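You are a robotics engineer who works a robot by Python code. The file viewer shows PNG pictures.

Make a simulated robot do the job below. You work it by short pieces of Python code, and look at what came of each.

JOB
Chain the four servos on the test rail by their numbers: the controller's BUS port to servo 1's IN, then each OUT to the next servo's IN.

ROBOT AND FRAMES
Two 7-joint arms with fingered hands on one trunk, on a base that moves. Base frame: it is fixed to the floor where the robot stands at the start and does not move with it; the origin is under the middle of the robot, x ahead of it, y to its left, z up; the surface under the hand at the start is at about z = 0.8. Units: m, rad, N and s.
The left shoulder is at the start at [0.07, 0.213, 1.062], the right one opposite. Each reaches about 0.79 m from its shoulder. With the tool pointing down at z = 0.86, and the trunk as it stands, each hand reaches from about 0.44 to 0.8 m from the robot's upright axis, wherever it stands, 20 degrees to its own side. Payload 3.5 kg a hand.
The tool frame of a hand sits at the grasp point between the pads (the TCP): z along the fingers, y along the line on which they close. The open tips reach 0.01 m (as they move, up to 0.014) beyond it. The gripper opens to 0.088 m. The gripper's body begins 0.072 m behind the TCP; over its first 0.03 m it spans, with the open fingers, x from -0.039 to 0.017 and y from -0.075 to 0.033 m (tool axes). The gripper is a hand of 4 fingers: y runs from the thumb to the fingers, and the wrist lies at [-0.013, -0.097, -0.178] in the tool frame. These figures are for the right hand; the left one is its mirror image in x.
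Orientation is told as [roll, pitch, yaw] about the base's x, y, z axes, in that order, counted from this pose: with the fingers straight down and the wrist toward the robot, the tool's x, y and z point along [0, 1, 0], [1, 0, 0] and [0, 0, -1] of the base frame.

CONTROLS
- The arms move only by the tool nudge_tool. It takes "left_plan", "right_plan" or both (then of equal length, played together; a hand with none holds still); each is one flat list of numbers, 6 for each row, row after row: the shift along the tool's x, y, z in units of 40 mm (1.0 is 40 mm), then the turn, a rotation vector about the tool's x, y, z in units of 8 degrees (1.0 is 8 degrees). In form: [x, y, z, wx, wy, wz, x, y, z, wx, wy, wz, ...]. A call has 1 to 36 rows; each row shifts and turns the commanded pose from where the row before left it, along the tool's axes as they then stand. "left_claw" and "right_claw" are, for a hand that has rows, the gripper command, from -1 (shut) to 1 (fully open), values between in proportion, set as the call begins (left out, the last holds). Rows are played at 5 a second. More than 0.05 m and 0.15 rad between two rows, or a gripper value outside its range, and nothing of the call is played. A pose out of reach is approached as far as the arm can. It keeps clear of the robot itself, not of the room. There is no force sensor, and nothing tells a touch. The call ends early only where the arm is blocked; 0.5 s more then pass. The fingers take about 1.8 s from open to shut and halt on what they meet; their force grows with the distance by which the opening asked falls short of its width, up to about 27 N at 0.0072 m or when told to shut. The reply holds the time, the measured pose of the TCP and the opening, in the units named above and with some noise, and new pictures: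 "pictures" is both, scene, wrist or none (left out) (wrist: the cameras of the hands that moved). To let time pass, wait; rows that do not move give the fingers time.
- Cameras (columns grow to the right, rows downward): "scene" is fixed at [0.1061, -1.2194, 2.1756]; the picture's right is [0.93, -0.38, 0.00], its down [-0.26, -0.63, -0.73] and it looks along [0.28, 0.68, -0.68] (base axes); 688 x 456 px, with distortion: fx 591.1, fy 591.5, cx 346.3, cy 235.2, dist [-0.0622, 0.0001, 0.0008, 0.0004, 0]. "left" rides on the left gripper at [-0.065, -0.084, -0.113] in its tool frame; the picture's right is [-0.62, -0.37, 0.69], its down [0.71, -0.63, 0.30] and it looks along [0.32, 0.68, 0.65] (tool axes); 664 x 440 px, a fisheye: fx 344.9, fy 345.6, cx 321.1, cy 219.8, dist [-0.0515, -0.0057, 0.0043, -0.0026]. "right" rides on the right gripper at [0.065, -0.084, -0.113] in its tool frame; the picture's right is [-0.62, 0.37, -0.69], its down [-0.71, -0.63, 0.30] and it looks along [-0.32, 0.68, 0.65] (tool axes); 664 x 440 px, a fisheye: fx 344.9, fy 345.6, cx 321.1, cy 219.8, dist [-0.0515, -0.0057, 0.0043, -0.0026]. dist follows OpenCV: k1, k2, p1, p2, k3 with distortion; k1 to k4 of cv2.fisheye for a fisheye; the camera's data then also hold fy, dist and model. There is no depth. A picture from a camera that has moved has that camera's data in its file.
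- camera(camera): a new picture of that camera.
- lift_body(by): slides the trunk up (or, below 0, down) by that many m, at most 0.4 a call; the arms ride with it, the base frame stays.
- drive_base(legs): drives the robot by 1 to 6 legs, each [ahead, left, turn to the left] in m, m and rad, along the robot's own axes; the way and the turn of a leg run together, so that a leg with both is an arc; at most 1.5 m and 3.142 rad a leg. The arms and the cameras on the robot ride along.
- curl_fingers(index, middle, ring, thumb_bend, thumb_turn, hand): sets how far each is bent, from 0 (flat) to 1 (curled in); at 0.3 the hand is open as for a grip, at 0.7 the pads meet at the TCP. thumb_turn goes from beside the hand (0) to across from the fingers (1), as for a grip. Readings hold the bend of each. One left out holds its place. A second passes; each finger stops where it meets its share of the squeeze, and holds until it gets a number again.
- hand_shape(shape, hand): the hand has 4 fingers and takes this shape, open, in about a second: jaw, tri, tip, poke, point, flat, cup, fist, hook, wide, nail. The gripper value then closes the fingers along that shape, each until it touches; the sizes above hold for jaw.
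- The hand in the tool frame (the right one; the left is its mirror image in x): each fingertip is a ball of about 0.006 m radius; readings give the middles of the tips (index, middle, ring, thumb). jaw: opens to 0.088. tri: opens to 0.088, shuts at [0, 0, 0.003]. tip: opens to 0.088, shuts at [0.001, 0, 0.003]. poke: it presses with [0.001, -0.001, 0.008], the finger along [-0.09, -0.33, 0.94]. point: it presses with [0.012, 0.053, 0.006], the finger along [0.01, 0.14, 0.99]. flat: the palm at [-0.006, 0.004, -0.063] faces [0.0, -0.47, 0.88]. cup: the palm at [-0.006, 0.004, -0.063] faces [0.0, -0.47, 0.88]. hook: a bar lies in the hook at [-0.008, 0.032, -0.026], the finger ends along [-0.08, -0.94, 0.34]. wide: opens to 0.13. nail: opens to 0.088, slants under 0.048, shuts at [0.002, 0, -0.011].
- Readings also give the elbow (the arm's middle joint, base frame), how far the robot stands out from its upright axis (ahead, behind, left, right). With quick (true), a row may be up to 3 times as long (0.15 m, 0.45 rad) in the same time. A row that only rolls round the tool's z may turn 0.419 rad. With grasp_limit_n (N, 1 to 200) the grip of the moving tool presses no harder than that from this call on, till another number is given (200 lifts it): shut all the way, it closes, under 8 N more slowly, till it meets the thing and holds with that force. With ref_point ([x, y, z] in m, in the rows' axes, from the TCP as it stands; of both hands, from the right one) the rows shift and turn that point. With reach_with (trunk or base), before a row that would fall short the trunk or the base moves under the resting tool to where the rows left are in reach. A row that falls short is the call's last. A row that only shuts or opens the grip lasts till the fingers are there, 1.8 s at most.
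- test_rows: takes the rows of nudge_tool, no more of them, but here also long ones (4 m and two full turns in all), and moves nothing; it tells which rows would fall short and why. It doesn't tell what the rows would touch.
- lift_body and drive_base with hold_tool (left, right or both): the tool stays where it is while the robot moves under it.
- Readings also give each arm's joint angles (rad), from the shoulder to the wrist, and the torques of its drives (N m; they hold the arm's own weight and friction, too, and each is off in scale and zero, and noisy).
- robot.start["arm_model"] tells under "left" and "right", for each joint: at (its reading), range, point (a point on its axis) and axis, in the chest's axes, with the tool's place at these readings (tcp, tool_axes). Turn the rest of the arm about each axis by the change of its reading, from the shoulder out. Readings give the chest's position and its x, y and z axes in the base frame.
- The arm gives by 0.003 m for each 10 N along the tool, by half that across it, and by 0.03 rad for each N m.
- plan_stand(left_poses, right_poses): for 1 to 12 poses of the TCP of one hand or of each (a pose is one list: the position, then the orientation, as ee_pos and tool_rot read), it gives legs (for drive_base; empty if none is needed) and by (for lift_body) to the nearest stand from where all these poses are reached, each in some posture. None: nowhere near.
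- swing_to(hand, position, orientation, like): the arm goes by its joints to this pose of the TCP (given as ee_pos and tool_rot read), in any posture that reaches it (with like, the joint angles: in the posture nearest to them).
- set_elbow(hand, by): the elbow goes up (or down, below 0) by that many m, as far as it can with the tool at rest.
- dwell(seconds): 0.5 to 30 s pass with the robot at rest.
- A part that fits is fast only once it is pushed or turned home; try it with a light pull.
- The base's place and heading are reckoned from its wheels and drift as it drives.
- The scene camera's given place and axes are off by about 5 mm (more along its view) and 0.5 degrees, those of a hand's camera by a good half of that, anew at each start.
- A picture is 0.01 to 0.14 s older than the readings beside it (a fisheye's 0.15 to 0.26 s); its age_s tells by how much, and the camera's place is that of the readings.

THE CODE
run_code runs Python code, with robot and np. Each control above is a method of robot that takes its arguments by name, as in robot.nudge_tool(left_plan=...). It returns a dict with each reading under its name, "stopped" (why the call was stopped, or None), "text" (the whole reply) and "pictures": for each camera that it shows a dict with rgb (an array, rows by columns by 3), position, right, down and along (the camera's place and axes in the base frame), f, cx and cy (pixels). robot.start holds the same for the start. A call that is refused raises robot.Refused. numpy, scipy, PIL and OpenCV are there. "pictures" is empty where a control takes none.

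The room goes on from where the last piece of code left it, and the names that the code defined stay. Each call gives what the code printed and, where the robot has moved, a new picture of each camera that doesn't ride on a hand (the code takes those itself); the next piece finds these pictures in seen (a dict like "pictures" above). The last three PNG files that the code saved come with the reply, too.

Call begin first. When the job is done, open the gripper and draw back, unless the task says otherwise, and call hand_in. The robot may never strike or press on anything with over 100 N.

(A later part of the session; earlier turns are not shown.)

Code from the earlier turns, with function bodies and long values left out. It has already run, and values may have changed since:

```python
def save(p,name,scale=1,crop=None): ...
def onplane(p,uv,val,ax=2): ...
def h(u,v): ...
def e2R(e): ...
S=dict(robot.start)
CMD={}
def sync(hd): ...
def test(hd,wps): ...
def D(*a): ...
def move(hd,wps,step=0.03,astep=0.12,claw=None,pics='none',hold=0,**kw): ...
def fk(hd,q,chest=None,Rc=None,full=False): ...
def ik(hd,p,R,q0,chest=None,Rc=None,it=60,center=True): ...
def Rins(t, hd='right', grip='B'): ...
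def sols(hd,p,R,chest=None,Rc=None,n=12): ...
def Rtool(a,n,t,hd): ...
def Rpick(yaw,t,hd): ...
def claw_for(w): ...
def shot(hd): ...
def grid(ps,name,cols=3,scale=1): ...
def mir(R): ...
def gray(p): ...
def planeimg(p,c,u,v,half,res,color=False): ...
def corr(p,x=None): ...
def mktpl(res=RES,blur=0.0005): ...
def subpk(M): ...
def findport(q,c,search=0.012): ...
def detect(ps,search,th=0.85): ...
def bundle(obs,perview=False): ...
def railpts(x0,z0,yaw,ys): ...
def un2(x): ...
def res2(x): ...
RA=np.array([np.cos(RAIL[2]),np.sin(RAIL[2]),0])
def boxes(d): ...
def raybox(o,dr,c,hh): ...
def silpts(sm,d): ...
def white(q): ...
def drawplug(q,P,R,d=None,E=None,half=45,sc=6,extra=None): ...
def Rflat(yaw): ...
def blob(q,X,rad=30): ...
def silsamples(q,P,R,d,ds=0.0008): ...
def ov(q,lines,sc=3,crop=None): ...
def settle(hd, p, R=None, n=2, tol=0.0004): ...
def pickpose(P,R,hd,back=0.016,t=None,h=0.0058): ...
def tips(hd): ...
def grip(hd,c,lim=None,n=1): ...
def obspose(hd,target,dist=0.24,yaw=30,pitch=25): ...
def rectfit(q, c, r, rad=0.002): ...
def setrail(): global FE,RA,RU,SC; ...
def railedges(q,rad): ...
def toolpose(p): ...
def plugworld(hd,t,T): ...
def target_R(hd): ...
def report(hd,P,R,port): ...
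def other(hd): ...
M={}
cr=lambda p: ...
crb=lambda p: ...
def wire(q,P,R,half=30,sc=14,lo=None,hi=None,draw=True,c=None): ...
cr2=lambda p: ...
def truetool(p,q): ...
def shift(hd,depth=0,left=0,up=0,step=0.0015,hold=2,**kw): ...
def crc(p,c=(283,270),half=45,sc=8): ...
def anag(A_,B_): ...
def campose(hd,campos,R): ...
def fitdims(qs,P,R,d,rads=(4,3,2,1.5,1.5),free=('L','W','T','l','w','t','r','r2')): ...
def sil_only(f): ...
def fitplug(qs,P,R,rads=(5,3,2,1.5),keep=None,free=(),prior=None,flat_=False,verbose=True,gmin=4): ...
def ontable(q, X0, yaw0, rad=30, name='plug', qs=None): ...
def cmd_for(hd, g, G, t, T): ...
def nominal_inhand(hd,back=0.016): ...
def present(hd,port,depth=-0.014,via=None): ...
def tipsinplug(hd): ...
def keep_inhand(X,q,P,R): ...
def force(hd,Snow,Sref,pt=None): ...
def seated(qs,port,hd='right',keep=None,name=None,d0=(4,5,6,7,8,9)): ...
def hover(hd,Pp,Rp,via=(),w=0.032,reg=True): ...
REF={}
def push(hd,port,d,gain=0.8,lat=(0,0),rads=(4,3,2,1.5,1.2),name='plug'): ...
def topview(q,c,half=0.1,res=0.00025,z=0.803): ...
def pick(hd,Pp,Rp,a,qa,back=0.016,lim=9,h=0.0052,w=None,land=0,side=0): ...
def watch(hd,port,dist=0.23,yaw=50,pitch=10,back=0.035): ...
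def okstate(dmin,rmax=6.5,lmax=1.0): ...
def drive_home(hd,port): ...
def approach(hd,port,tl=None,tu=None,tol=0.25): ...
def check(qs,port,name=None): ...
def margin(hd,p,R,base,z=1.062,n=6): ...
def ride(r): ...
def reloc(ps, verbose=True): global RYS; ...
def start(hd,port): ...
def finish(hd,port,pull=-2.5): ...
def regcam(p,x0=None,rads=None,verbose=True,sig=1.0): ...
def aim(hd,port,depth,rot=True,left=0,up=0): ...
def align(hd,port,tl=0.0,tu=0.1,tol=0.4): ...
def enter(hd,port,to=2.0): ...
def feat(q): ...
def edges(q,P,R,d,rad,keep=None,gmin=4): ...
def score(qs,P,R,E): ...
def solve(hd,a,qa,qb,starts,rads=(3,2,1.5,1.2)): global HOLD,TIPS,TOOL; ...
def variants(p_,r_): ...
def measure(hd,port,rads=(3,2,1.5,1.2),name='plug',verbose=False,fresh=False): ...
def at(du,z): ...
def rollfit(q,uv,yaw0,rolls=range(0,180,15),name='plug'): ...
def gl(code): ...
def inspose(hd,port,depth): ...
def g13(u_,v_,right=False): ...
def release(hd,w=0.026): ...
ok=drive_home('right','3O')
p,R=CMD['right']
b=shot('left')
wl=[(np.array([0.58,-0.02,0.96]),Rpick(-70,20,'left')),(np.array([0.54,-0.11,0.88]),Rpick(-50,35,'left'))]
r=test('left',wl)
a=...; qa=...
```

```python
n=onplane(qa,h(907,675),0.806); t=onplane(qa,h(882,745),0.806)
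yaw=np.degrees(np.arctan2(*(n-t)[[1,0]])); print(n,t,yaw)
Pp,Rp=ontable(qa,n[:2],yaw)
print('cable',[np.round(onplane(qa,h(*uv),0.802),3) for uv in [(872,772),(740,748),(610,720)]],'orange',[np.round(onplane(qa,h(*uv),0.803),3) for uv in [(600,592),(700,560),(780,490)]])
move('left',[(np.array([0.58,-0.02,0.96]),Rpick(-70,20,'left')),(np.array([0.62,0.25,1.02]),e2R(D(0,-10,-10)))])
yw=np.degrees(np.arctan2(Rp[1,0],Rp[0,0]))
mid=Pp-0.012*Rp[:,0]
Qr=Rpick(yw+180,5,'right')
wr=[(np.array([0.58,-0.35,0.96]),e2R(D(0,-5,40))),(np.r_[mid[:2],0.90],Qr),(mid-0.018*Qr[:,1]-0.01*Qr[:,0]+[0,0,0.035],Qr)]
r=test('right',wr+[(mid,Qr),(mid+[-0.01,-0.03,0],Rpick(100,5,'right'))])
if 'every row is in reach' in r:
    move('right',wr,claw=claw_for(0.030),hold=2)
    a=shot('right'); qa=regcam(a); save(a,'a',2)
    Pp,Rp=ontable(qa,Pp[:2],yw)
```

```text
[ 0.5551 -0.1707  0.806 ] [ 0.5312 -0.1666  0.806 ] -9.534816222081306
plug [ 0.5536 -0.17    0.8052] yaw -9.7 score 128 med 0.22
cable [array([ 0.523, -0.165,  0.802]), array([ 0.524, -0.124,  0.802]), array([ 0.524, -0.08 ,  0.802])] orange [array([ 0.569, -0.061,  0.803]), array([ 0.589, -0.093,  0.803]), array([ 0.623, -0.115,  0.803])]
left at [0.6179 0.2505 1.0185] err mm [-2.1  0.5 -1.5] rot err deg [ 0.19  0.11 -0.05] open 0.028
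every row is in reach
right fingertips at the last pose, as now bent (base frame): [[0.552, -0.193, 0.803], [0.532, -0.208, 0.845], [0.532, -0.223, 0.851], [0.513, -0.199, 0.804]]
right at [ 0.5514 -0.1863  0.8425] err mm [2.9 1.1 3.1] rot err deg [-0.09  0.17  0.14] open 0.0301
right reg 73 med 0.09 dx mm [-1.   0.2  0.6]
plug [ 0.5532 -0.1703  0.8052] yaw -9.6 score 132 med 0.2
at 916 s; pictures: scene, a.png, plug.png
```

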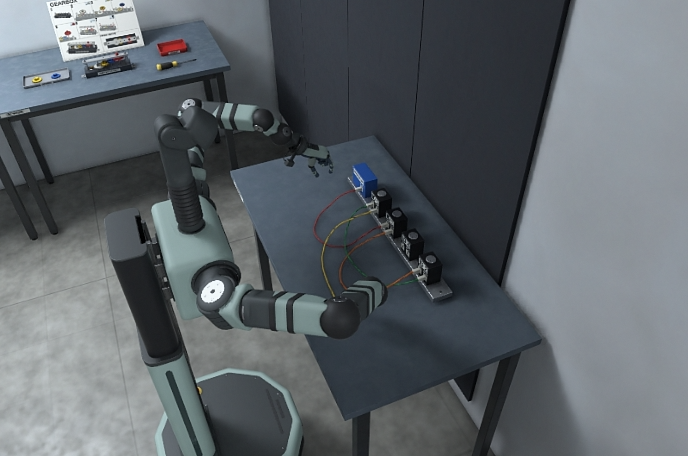

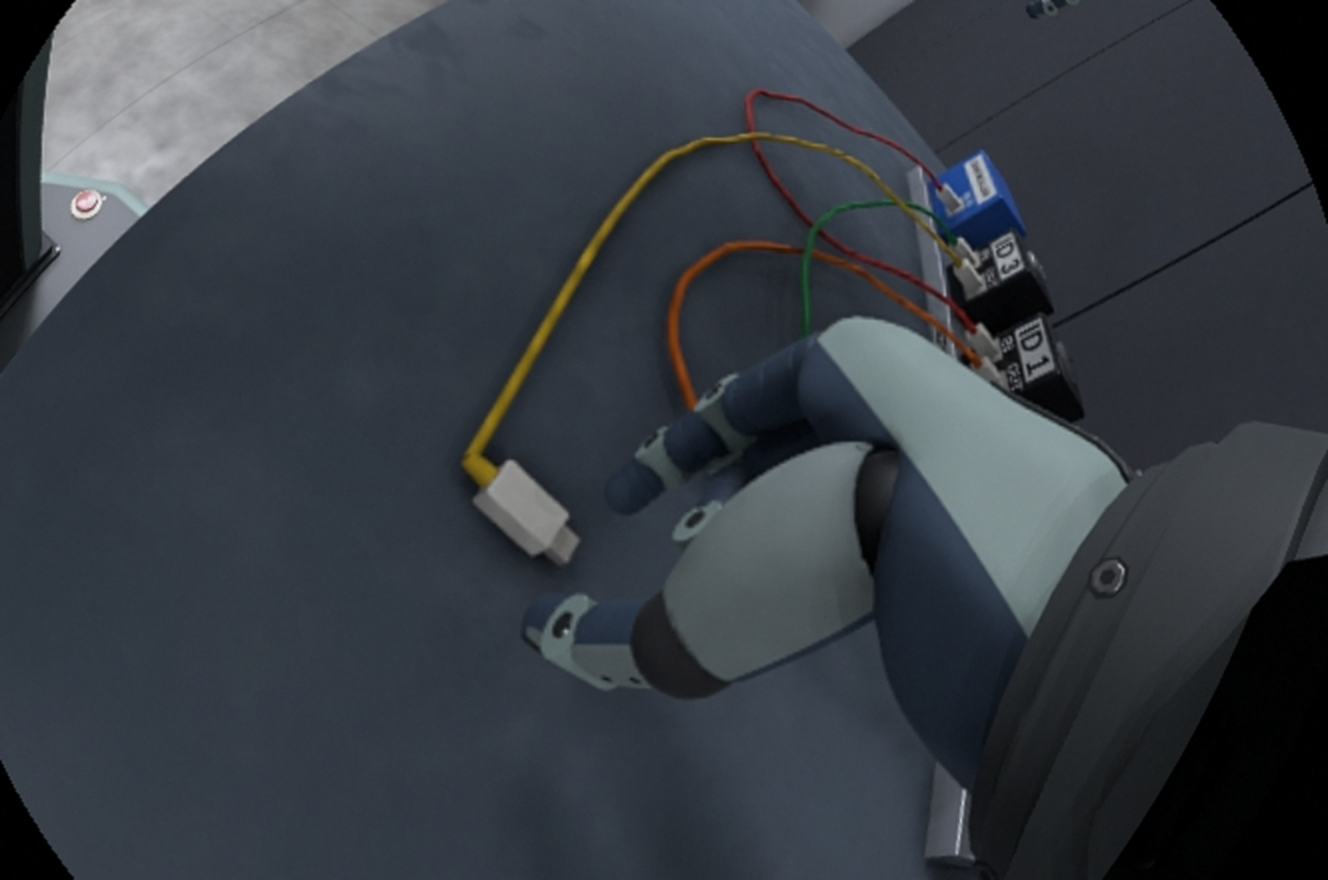

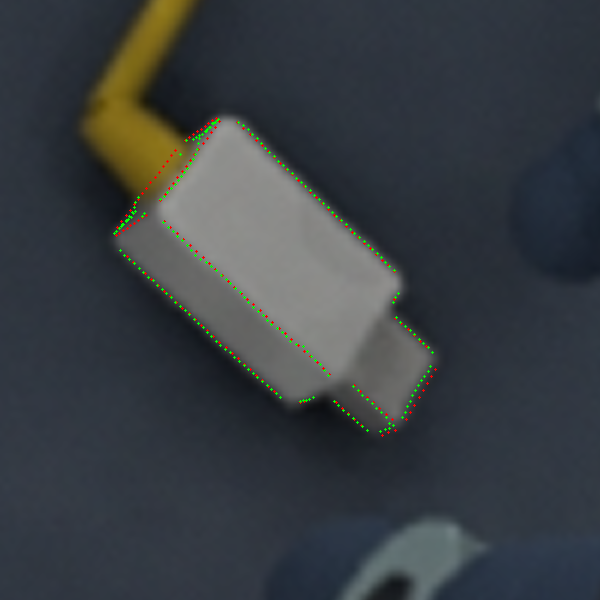

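```python
Pv=Pp-0.024*Rp[:,0]; Rv=Rflat(np.degrees(np.arctan2(Rp[1,0],Rp[0,0]))+180)
T0=5
try:
    CMD['right']=truetool(a,qa)
    pick('right',Pv,Rv,a,qa,back=0.012,lim=9,h=0.006)
finally:
    T0=35
J=np.array([0.523,-0.168,0])
def atyaw(y_,z_,dy=0): return (J+0.020*np.array([np.cos(np.radians(y_)),np.sin(np.radians(y_)),0])+np.array([0,dy,z_]),Rpick(y_+180,5,'right'))
move('right',[atyaw(-35,0.83),atyaw(-60,0.825,-0.005),atyaw(-85,0.818,-0.012)],step=0.006,astep=0.1)
move('right',[atyaw(-85,0.8088,-0.012)],step=0.003,hold=2)
a1=shot('right')
grip('right',claw_for(0.03),n=1)
p,Q=atyaw(-85,0.84,-0.012)
move('right',[(p,Q),(p-0.018*Q[:,1]-0.01*Q[:,0],Q)],step=0.006,hold=2)
a=shot('right'); qa=regcam(a); save(a,'a',2)
Pp,Rp=ontable(qa,p[:2]+[0.001,-0.012],-85)
```

```text
true-cmd [0. 0. 0.]
right at [ 0.5407 -0.1667  0.8274] err mm [-0.9  1.7  0.7] rot err deg [-0.09  0.17  0.06] open 0.0301
right at [ 0.5411 -0.1674  0.8099] err mm [-0.5  1.   1.2] rot err deg [-0.04  0.11  0.06] open 0.0302
open 0.0203 [-0.0006, 0.0169, 0.0039] [0.0005, -0.0165, 0.0017] [ 0.5427 -0.1654  0.81  ]
open 0.0103 [0.0005, 0.0084, 0.0032] [-0.0002, -0.0118, 0.0013] [ 0.5414 -0.1666  0.8099]
right at [ 0.5409 -0.1692  0.8389] err mm [-0.7 -0.8  0.2] rot err deg [-0.03  0.16  0.06] open 0.0095
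right at [ 0.5237 -0.1994  0.8171] err mm [-1.   0.5 -0.9] rot err deg [0.15 0.07 0.04] open 0.0095
right at [ 0.5234 -0.1994  0.8093] err mm [-1.3  0.5  0.5] rot err deg [ 0.4  -0.14 -0.01] open 0.0098
open 0.0353 [-0.0004, 0.0222, 0.0027] [-0.0002, -0.0232, 0.0015] [ 0.5238 -0.2     0.8102]
right at [ 0.5062 -0.21    0.8385] err mm [-1.5  1.4 -0.6] rot err deg [ 0.34 -0.09 -0.01] open 0.0309
right reg 123 med 0.06 dx mm [-0.3 -0.3  0.5]
plug [ 0.5266 -0.2116  0.8052] yaw -82.5 score 149 med 0.13
at 934 s; pictures: scene, pick.png, a.png, plug.png
```

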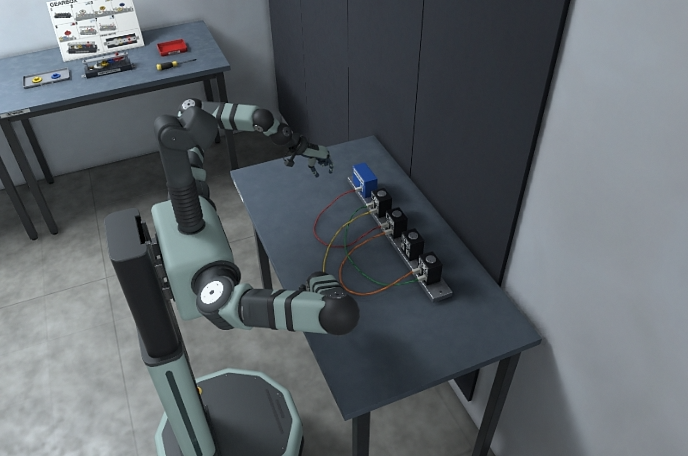

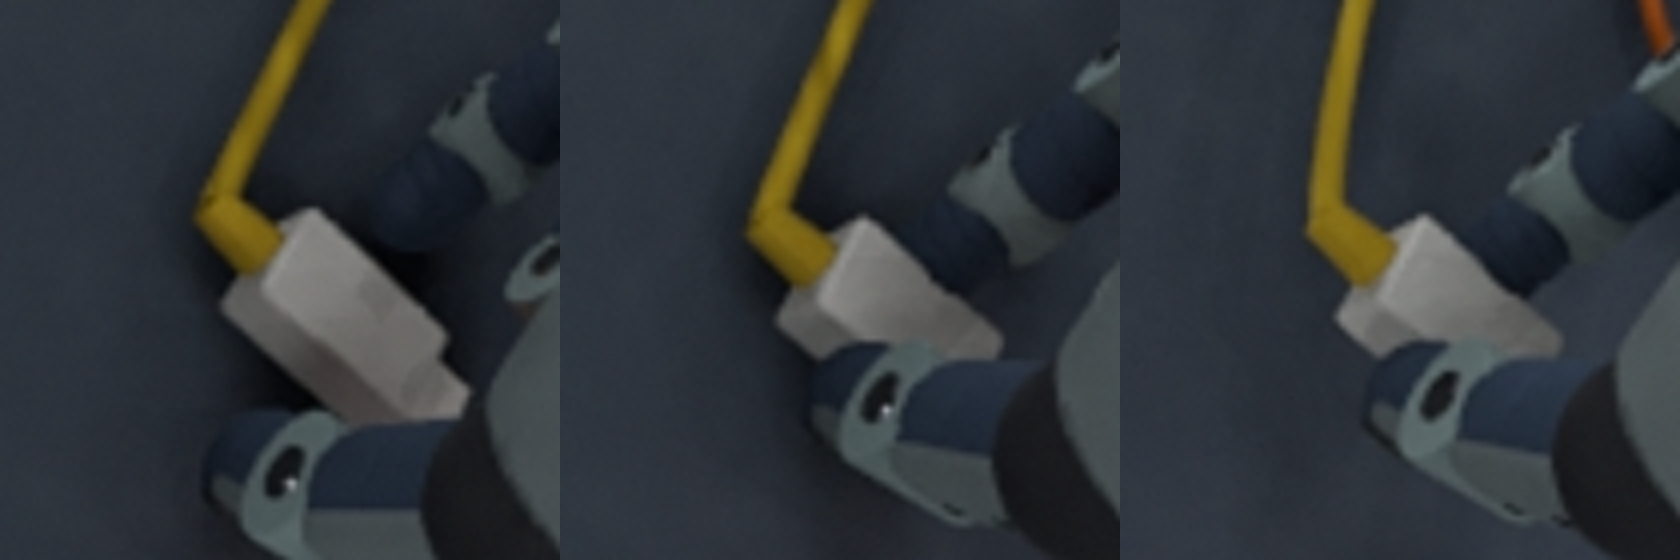

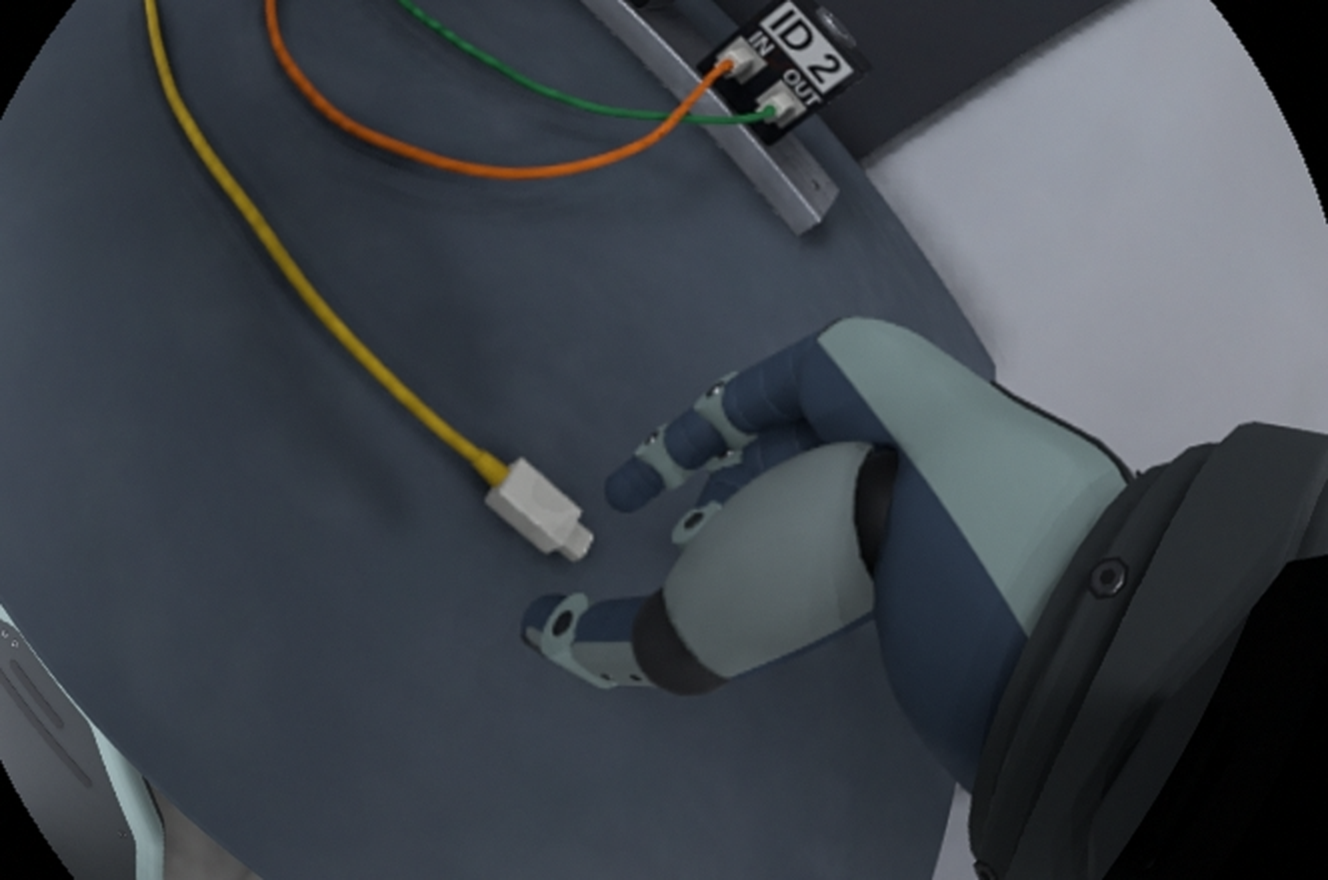

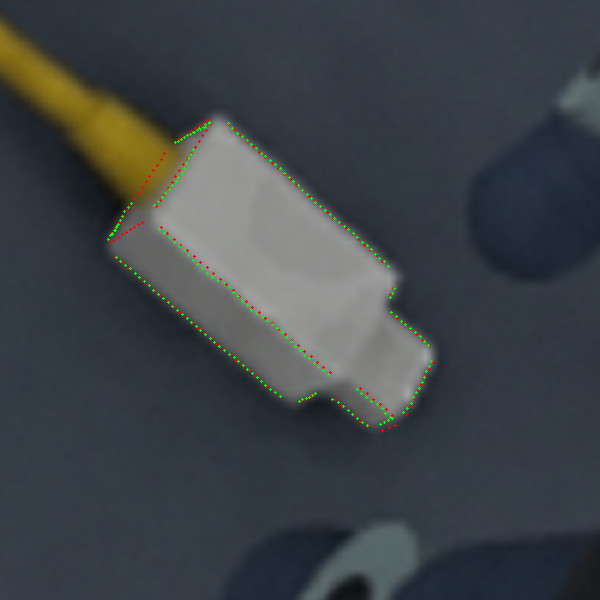

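```python
p,R=CMD['right']
move('right',[(p+np.array([0.01,-0.03,0.08]),R),(np.array([0.56,-0.62,1.02]),e2R(D(0,-10,0)))])
p,Q=pickpose(Pp,Rp,'left')
via=[(np.array([0.58,-0.03,0.96]),Rpick(-75,20,'left'))]
r=test('left',via+[(p+np.array([0,0,0.08]),Q),(p,Q)])
if 'every row is in reach' in r:
    Pp,Rp,a,qa=hover('left',Pp,Rp,via,w=0.032)
    CMD['left']=truetool(a,qa)
    pick('left',Pp,Rp,a,qa,back=0.016)
```

```text
right at [ 0.5594 -0.6194  1.018 ] err mm [-0.6  0.6 -2. ] rot err deg [0.28 0.15 0.05] open 0.0309
every row is in reach
left fingertips at the last pose, as now bent (base frame): [[0.546, -0.193, 0.805], [0.517, -0.165, 0.836], [0.512, -0.151, 0.834], [0.502, -0.198, 0.806]]
left at [ 0.5213 -0.1752  0.8309] err mm [-0.7  1.1  0.9] rot err deg [ 0.01 -0.11  0.15] open 0.028
left reg 386 med 0.07 dx mm [ 0.4 -0.7 -0.3]
plug [ 0.5264 -0.2112  0.8053] yaw -82.6 score 125 med 0.3
true-cmd [0. 0. 0.]
left at [ 0.5231 -0.193   0.8272] err mm [-1.   0.8  1.8] rot err deg [-0.31  0.08 -0.33] open 0.028
left at [ 0.5237 -0.1917  0.8089] err mm [-0.4  2.1  1.5] rot err deg [-0.43  0.18 -0.27] open 0.0308
open 0.0263 [-0.0006, 0.019, 0.0031] [-0.0009, -0.0178, 0.0017] [ 0.5242 -0.1922  0.8089]
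open 0.0087 [-0.0007, 0.0108, 0.0039] [-0.0009, -0.0118, 0.004] [ 0.5245 -0.1927  0.8112]
left at [ 0.5234 -0.1941  0.8385] err mm [-0.7 -0.3  1.1] rot err deg [-0.26  0.2  -0.27] open 0.0102
at 951 s; pictures: scene, plug.png, pick.png
```

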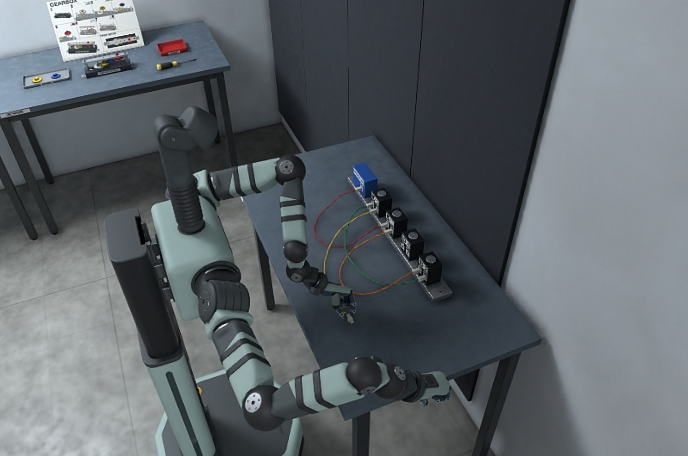

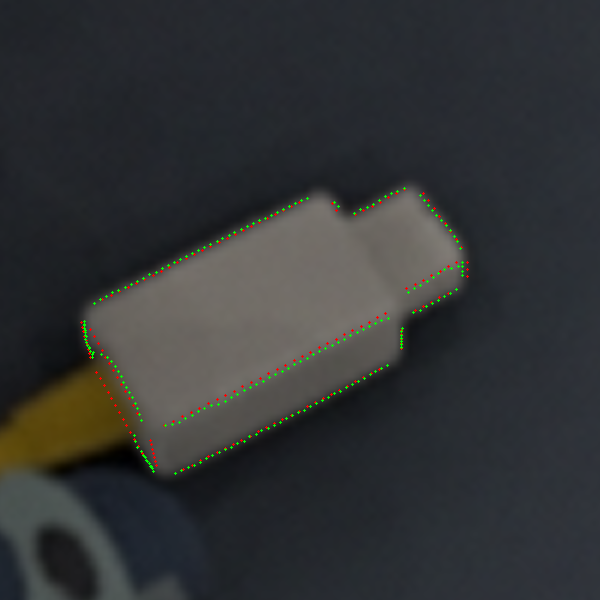

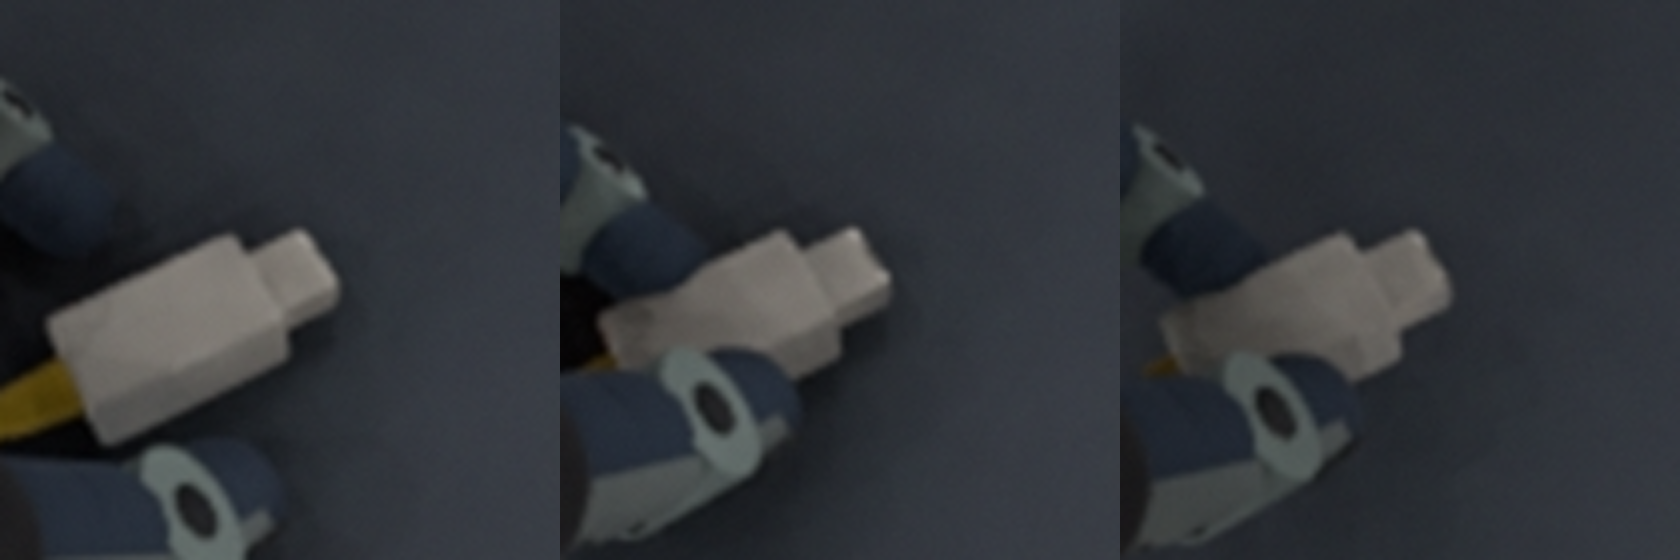

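```python
ti,Ti=inspose('left','4I',-0.013); print(ti)
c,C=CMD['left']
wl=[(c+[0,0,0.04],C),(np.array([0.57,-0.16,0.90]),Rpick(-70,35,'left')),(np.array([0.65,-0.08,0.92]),Rpick(-50,35,'left')),(ti-0.03*RA+[0,0,0.075],Ti),(ti+[0,0,0.065],Ti)]
r=test('left',wl+[(ti,Ti),(ti+0.03*RA,Ti)])
if 'every row is in reach' in r:
    move('left',wl,step=0.015,astep=0.08)
    move('right',[(np.array([0.68,-0.32,0.98]),e2R(D(0,-10,30)))])
    watch('right','4I',dist=0.24)
    REF['left']=dict(S)
    ims=[]
    for dz in (0.04,0.018):
        move('left',[(ti+[0,0,dz],Ti)],step=0.005,hold=2)
        a=shot('left');b=shot('right'); ims+=[a,b]
        print(force('left',S,REF['left'])[0])
    grid(ims,'a',2,1.2)
```

```text
[0.7555 0.0038 0.8456]
every row is in reach
left fingertips at the last pose, as now bent (base frame): [[0.788, 0.003, 0.835], [0.753, 0.039, 0.848], [0.737, 0.037, 0.85], [0.788, 0.004, 0.857]]
left at [0.7542 0.0044 0.9098] err mm [-1.3  0.6 -0.8] rot err deg [0.04 0.09 0.  ] open 0.0108
right at [ 0.6784 -0.3188  0.9788] err mm [-1.6  1.2 -1.2] rot err deg [ 0.19  0.01 -0.06] open 0.0309
right at [ 0.7404 -0.1176  0.8736] err mm [-2.7  2.  -0. ] rot err deg [ 0.04 -0.18 -0.12] open 0.0056
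left at [0.7561 0.0064 0.8851] err mm [ 0.6  2.6 -0.5] rot err deg [-0.04  0.1   0.02] open 0.0108
[-0.5  0.5  0.3]
left at [0.7567 0.0047 0.8631] err mm [ 1.2  0.9 -0.5] rot err deg [-0.02  0.04  0.07] open 0.0108
[-1.   0.7  0.5]
at 972 s; pictures: scene, a.png
```

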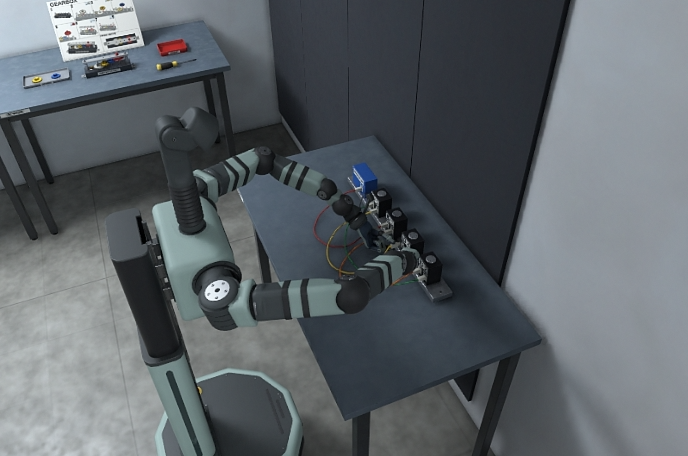

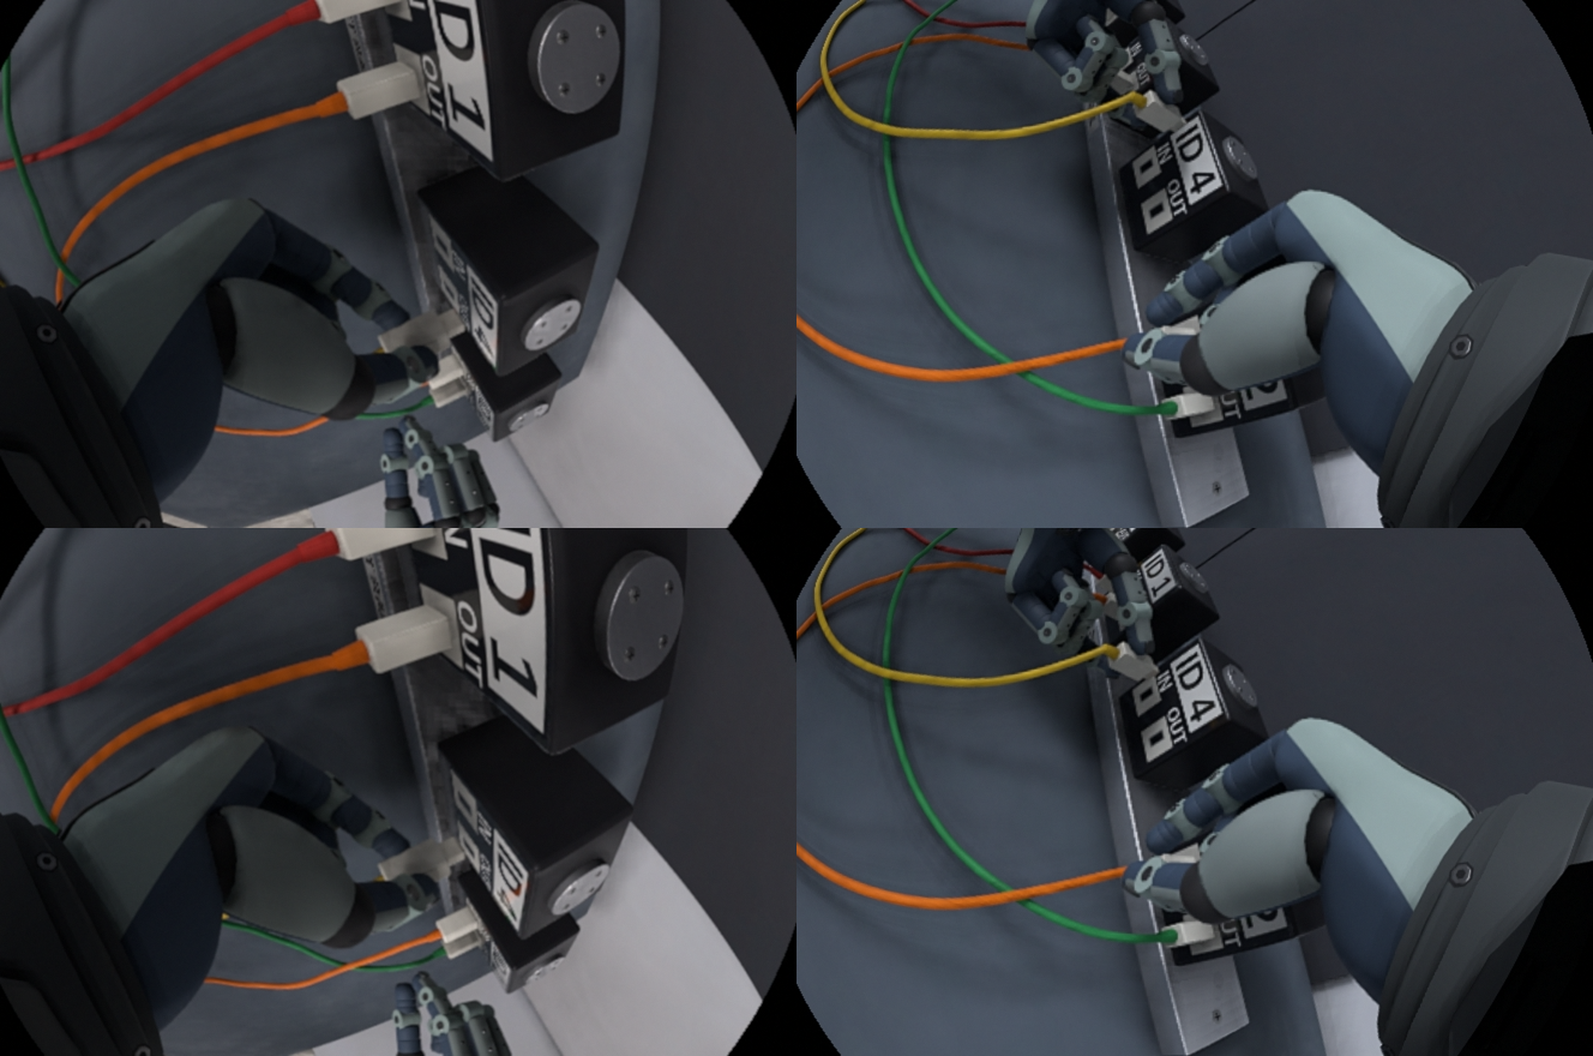

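```python
move('left',[(ti+[0,0,0.0],Ti)],step=0.004,hold=2)
print(force('left',S,REF['left'])[0])
measure('left','4I',rads=(6,4,3,2,1.5,1.2),fresh=True)
grid([M['qa'],M['qb']],'a',2,1.3)
```

```text
left at [0.7561 0.0045 0.8453] err mm [ 0.6  0.7 -0.3] rot err deg [-0.02  0.04 -0.1 ] open 0.0103
[-2.   1.8  1.1]
scores [118, 117, 117, 117, 117, 117, 117, 118, 117, 117] shift in hand mm [-0.5 -2.  -0.2] deg [-0.4  1.   0.9]
nose vs slot: depth -11.70 left -1.69 up -0.29 mm | roll -0.5 pitch 1.0 yaw 0.8 deg
at 974 s; pictures: scene, plug.png, a.png
```

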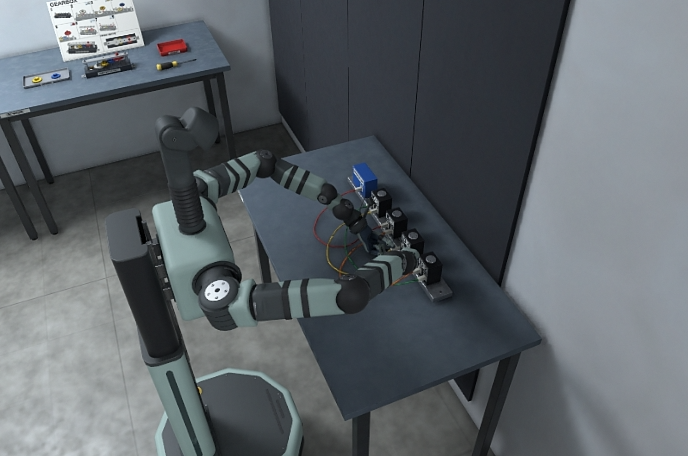

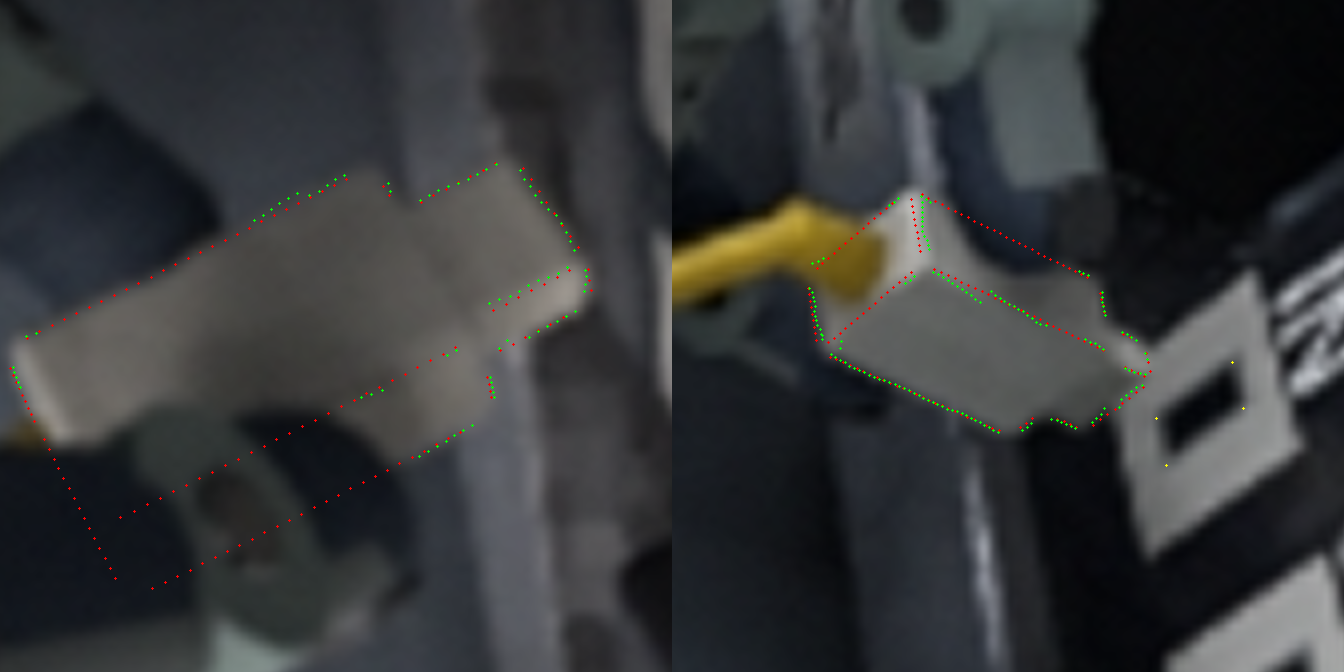

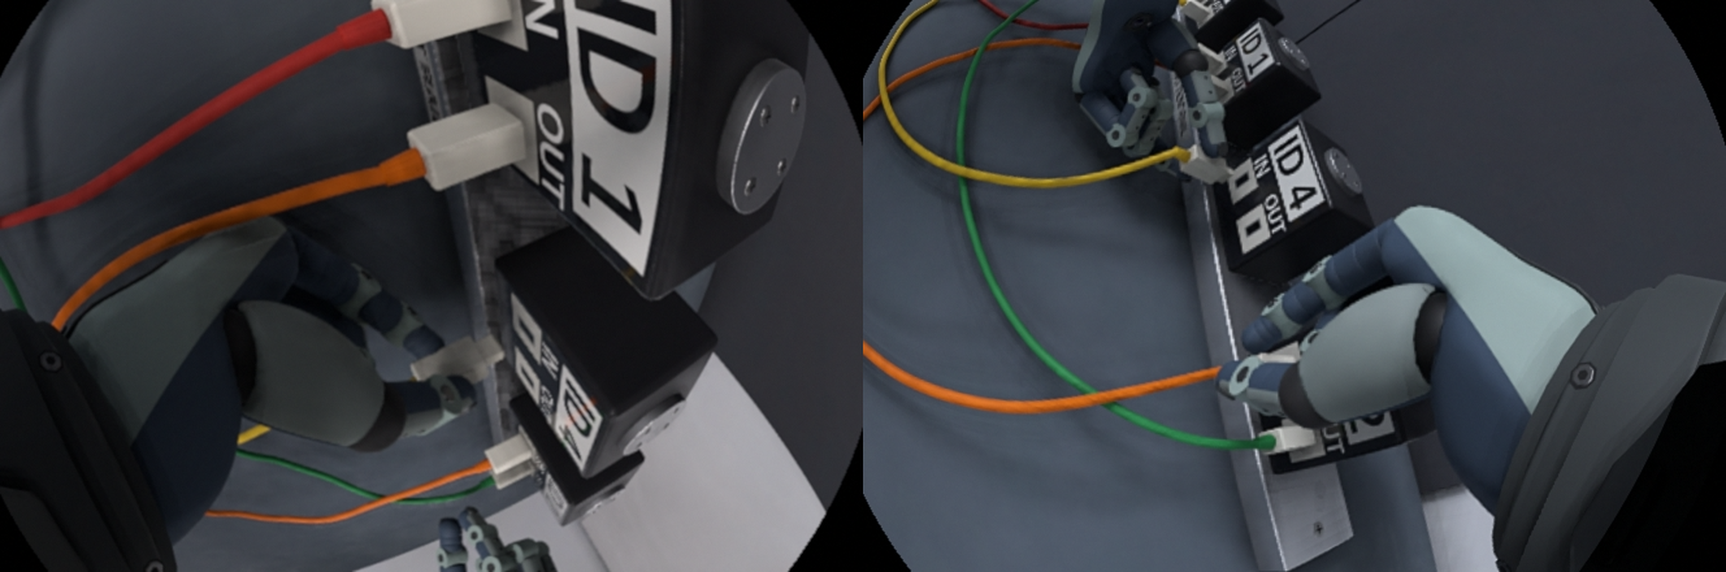

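```python
align('left','4I',tu=0.2,tol=0.4)
enter('left','4I')
grid([M['qa'],M['qb']],'a',2,1.3)
```

```text
left at [0.762  0.0067 0.8461] err mm [0.8 1.1 0. ] rot err deg [-0.06  0.08 -0.16] open 0.0091
scores [112, 113, 113, 112, 112, 112] shift in hand mm [ 0.1 -0.1 -0.2] deg [ 0.5  0.3 -0.7]
nose vs slot: depth -5.66 left -0.32 up -0.27 mm | roll -0.0 pitch 1.4 yaw 0.1 deg
left at [0.763  0.007  0.8467] err mm [-0.   1.1  0.2] rot err deg [-0.06  0.15 -0.04] open 0.0091
scores [110, 110, 109, 110, 110, 110] shift in hand mm [-0.3  0.1  0.1] deg [-0.4  0.   0.4]
nose vs slot: depth -4.73 left -0.12 up 0.91 mm | roll -0.4 pitch 1.4 yaw 0.5 deg
left at [0.7662 0.008  0.8459] err mm [ 1.7  2.  -0.2] rot err deg [-0.02  0.04  0.07] open 0.0091
scores [112, 112, 112, 112, 114, 112] shift in hand mm [0.4 0.1 0. ] deg [-1.2 -0.5  0.3]
nose vs slot: depth -2.86 left 0.50 up -0.18 mm | roll -1.6 pitch 0.9 yaw 0.9 deg
left at [0.7659 0.0078 0.8458] err mm [ 0.8  2.1 -0.5] rot err deg [-0.09  0.2  -0.16] open 0.0091
scores [111, 111, 112, 110, 100, 111] shift in hand mm [ 0.  -0.1 -0. ] deg [-0.1  0.2 -0.1]
nose vs slot: depth -2.84 left 0.47 up -0.21 mm | roll -1.7 pitch 1.1 yaw 0.7 deg
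left at [0.7667 0.0085 0.8474] err mm [1.  3.  0.9] rot err deg [-0.01  0.04  0.02] open 0.01
scores [115, 116, 115, 115, 115, 115] shift in hand mm [-0.   0.3 -0.5] deg [-0.2  0.4  0.4]
nose vs slot: depth -1.72 left 0.63 up 0.36 mm | roll -1.9 pitch 1.5 yaw 1.2 deg
left at [0.7666 0.0082 0.8474] err mm [0.4 3.1 1. ] rot err deg [-0.05  0.09  0.02] open 0.01
left at [0.763  0.0049 0.8473] err mm [1.  0.  1.1] rot err deg [-0.39  0.24 -0.23] open 0.01
scores [119, 119, 119, 119, 119, 119] shift in hand mm [ 0. -0. -0.] deg [ 0.6  0.1 -0.2]
nose vs slot: depth -5.52 left -0.76 up 0.06 mm | roll 0.3 pitch 1.2 yaw -0.3 deg
left at [0.7652 0.0065 0.8463] err mm [ 1.4  0.9 -0. ] rot err deg [-0.39  0.26  0.  ] open 0.01
scores [113, 113, 113, 113, 104, 113] shift in hand mm [-0.1 -0.1 -0. ] deg [-0.5  0.3 -0.4]
nose vs slot: depth -3.67 left -0.28 up 0.13 mm | roll -0.2 pitch 1.6 yaw -0.7 deg
left at [0.7693 0.0072 0.847 ] err mm [-0.2  1.3  0.6] rot err deg [-0.28  0.24 -0.05] open 0.01
scores [79, 79, 79, 78, 74, 79] shift in hand mm [-0.5 -0.3 -0. ] deg [ 1.1 -1.5 -1.2]
nose vs slot: depth 0.54 left -0.13 up -0.03 mm | roll 1.0 pitch 0.0 yaw -1.9 deg
force [ 1.9 -0.1  0.8]
at 986 s; pictures: scene, p1.png, plug.png, a.png
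```

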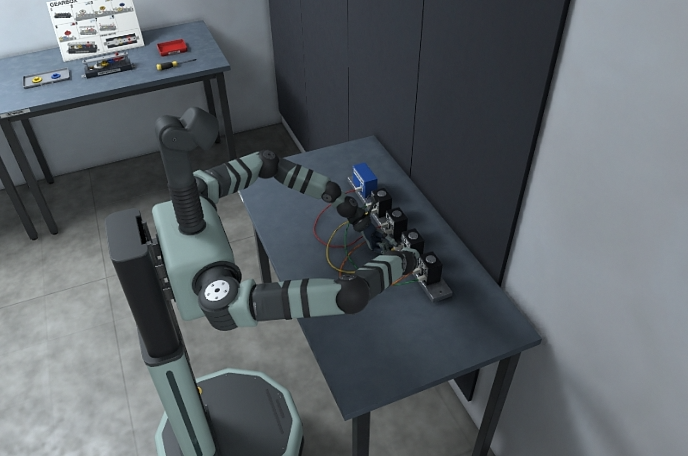

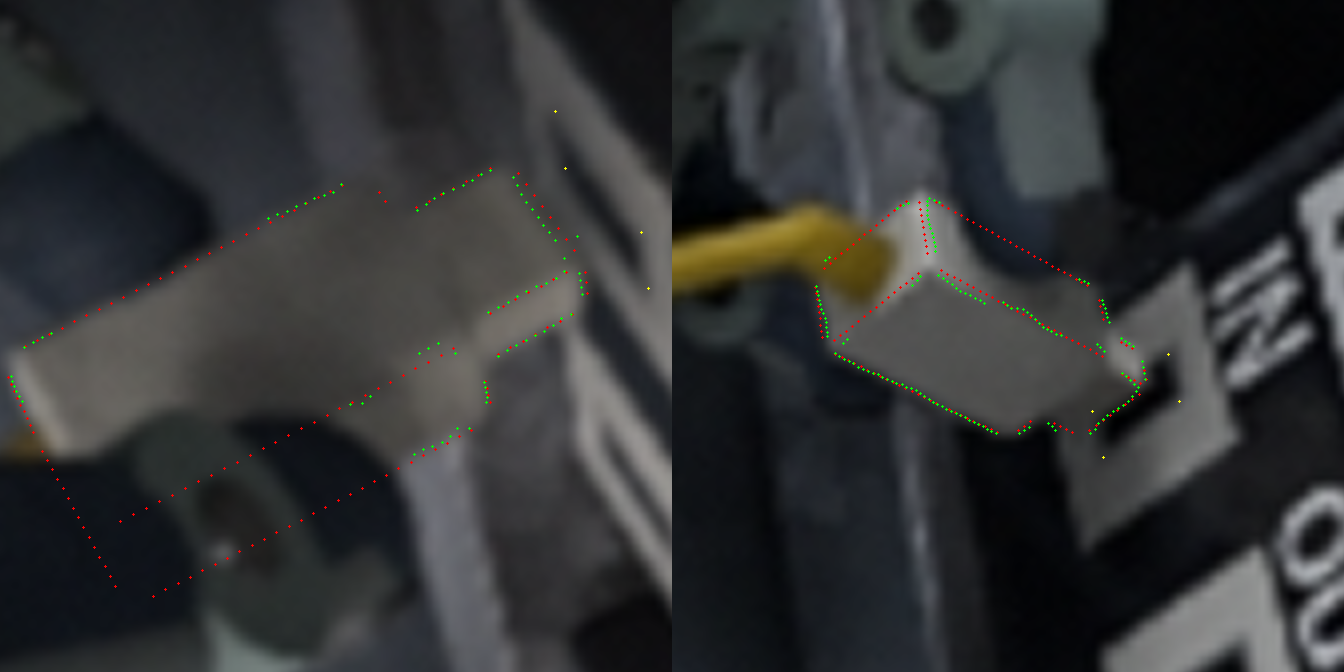

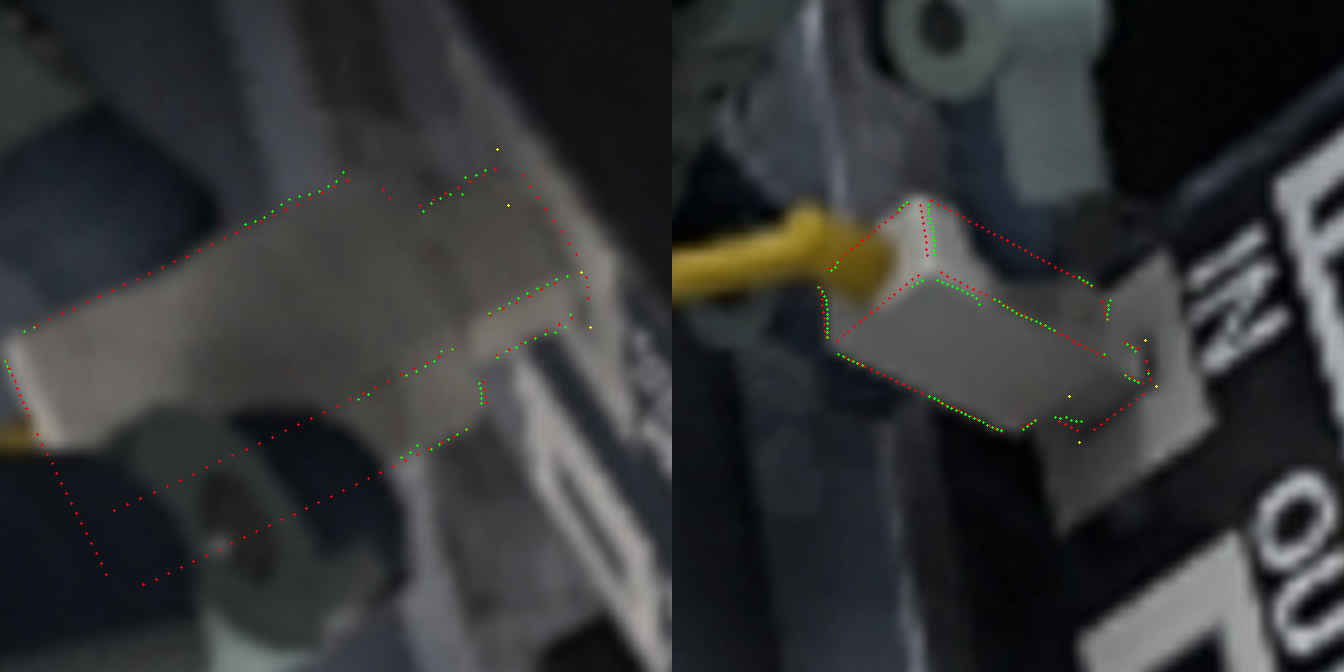

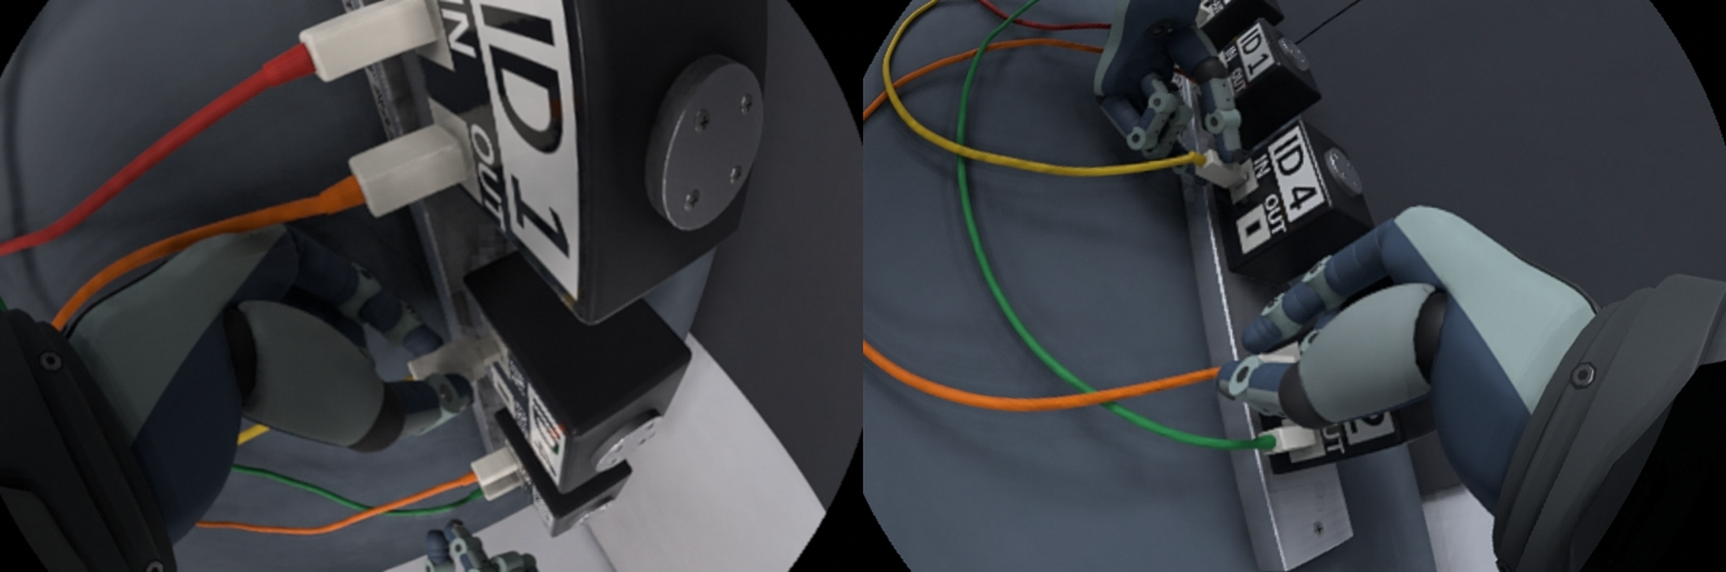

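```python
push('left','4I',2.0,gain=0.4,name='p1')
if okstate(0.7):
    push('left','4I',2.0,gain=0.4,name='p2')
```

```text
left at [0.7701 0.0071 0.8474] err mm [-1.4  1.5  1. ] rot err deg [-0.21  0.27 -0.11] open 0.0083
scores [71, 72, 72, 72, 72, 72] shift in hand mm [-0.4  0.   0.2] deg [-1.1 -0.5  1.3]
nose vs slot: depth 1.27 left -0.22 up 0.15 mm | roll -0.1 pitch -0.5 yaw -0.7 deg
force [2.7 0.1 0.9] tips [[-14.3, 9.6, 2.6], [-13.6, -10.7, 3.5]]
left at [0.7713 0.0071 0.8457] err mm [-2.2  1.6 -0.7] rot err deg [-0.26  0.33 -0.22] open 0.008
scores [70, 71, 70, 70, 70, 70] shift in hand mm [-0.5  0.8  0.4] deg [ 0.8 -1.7  3.4]
nose vs slot: depth 2.02 left -0.12 up 0.15 mm | roll 0.8 pitch -2.1 yaw 2.6 deg
force [ 5.4 -0.3  0.8] tips [[-14.0, 9.6, 2.5], [-13.6, -10.1, 2.3]]
at 988 s; pictures: scene, p1.png, p2.png
```

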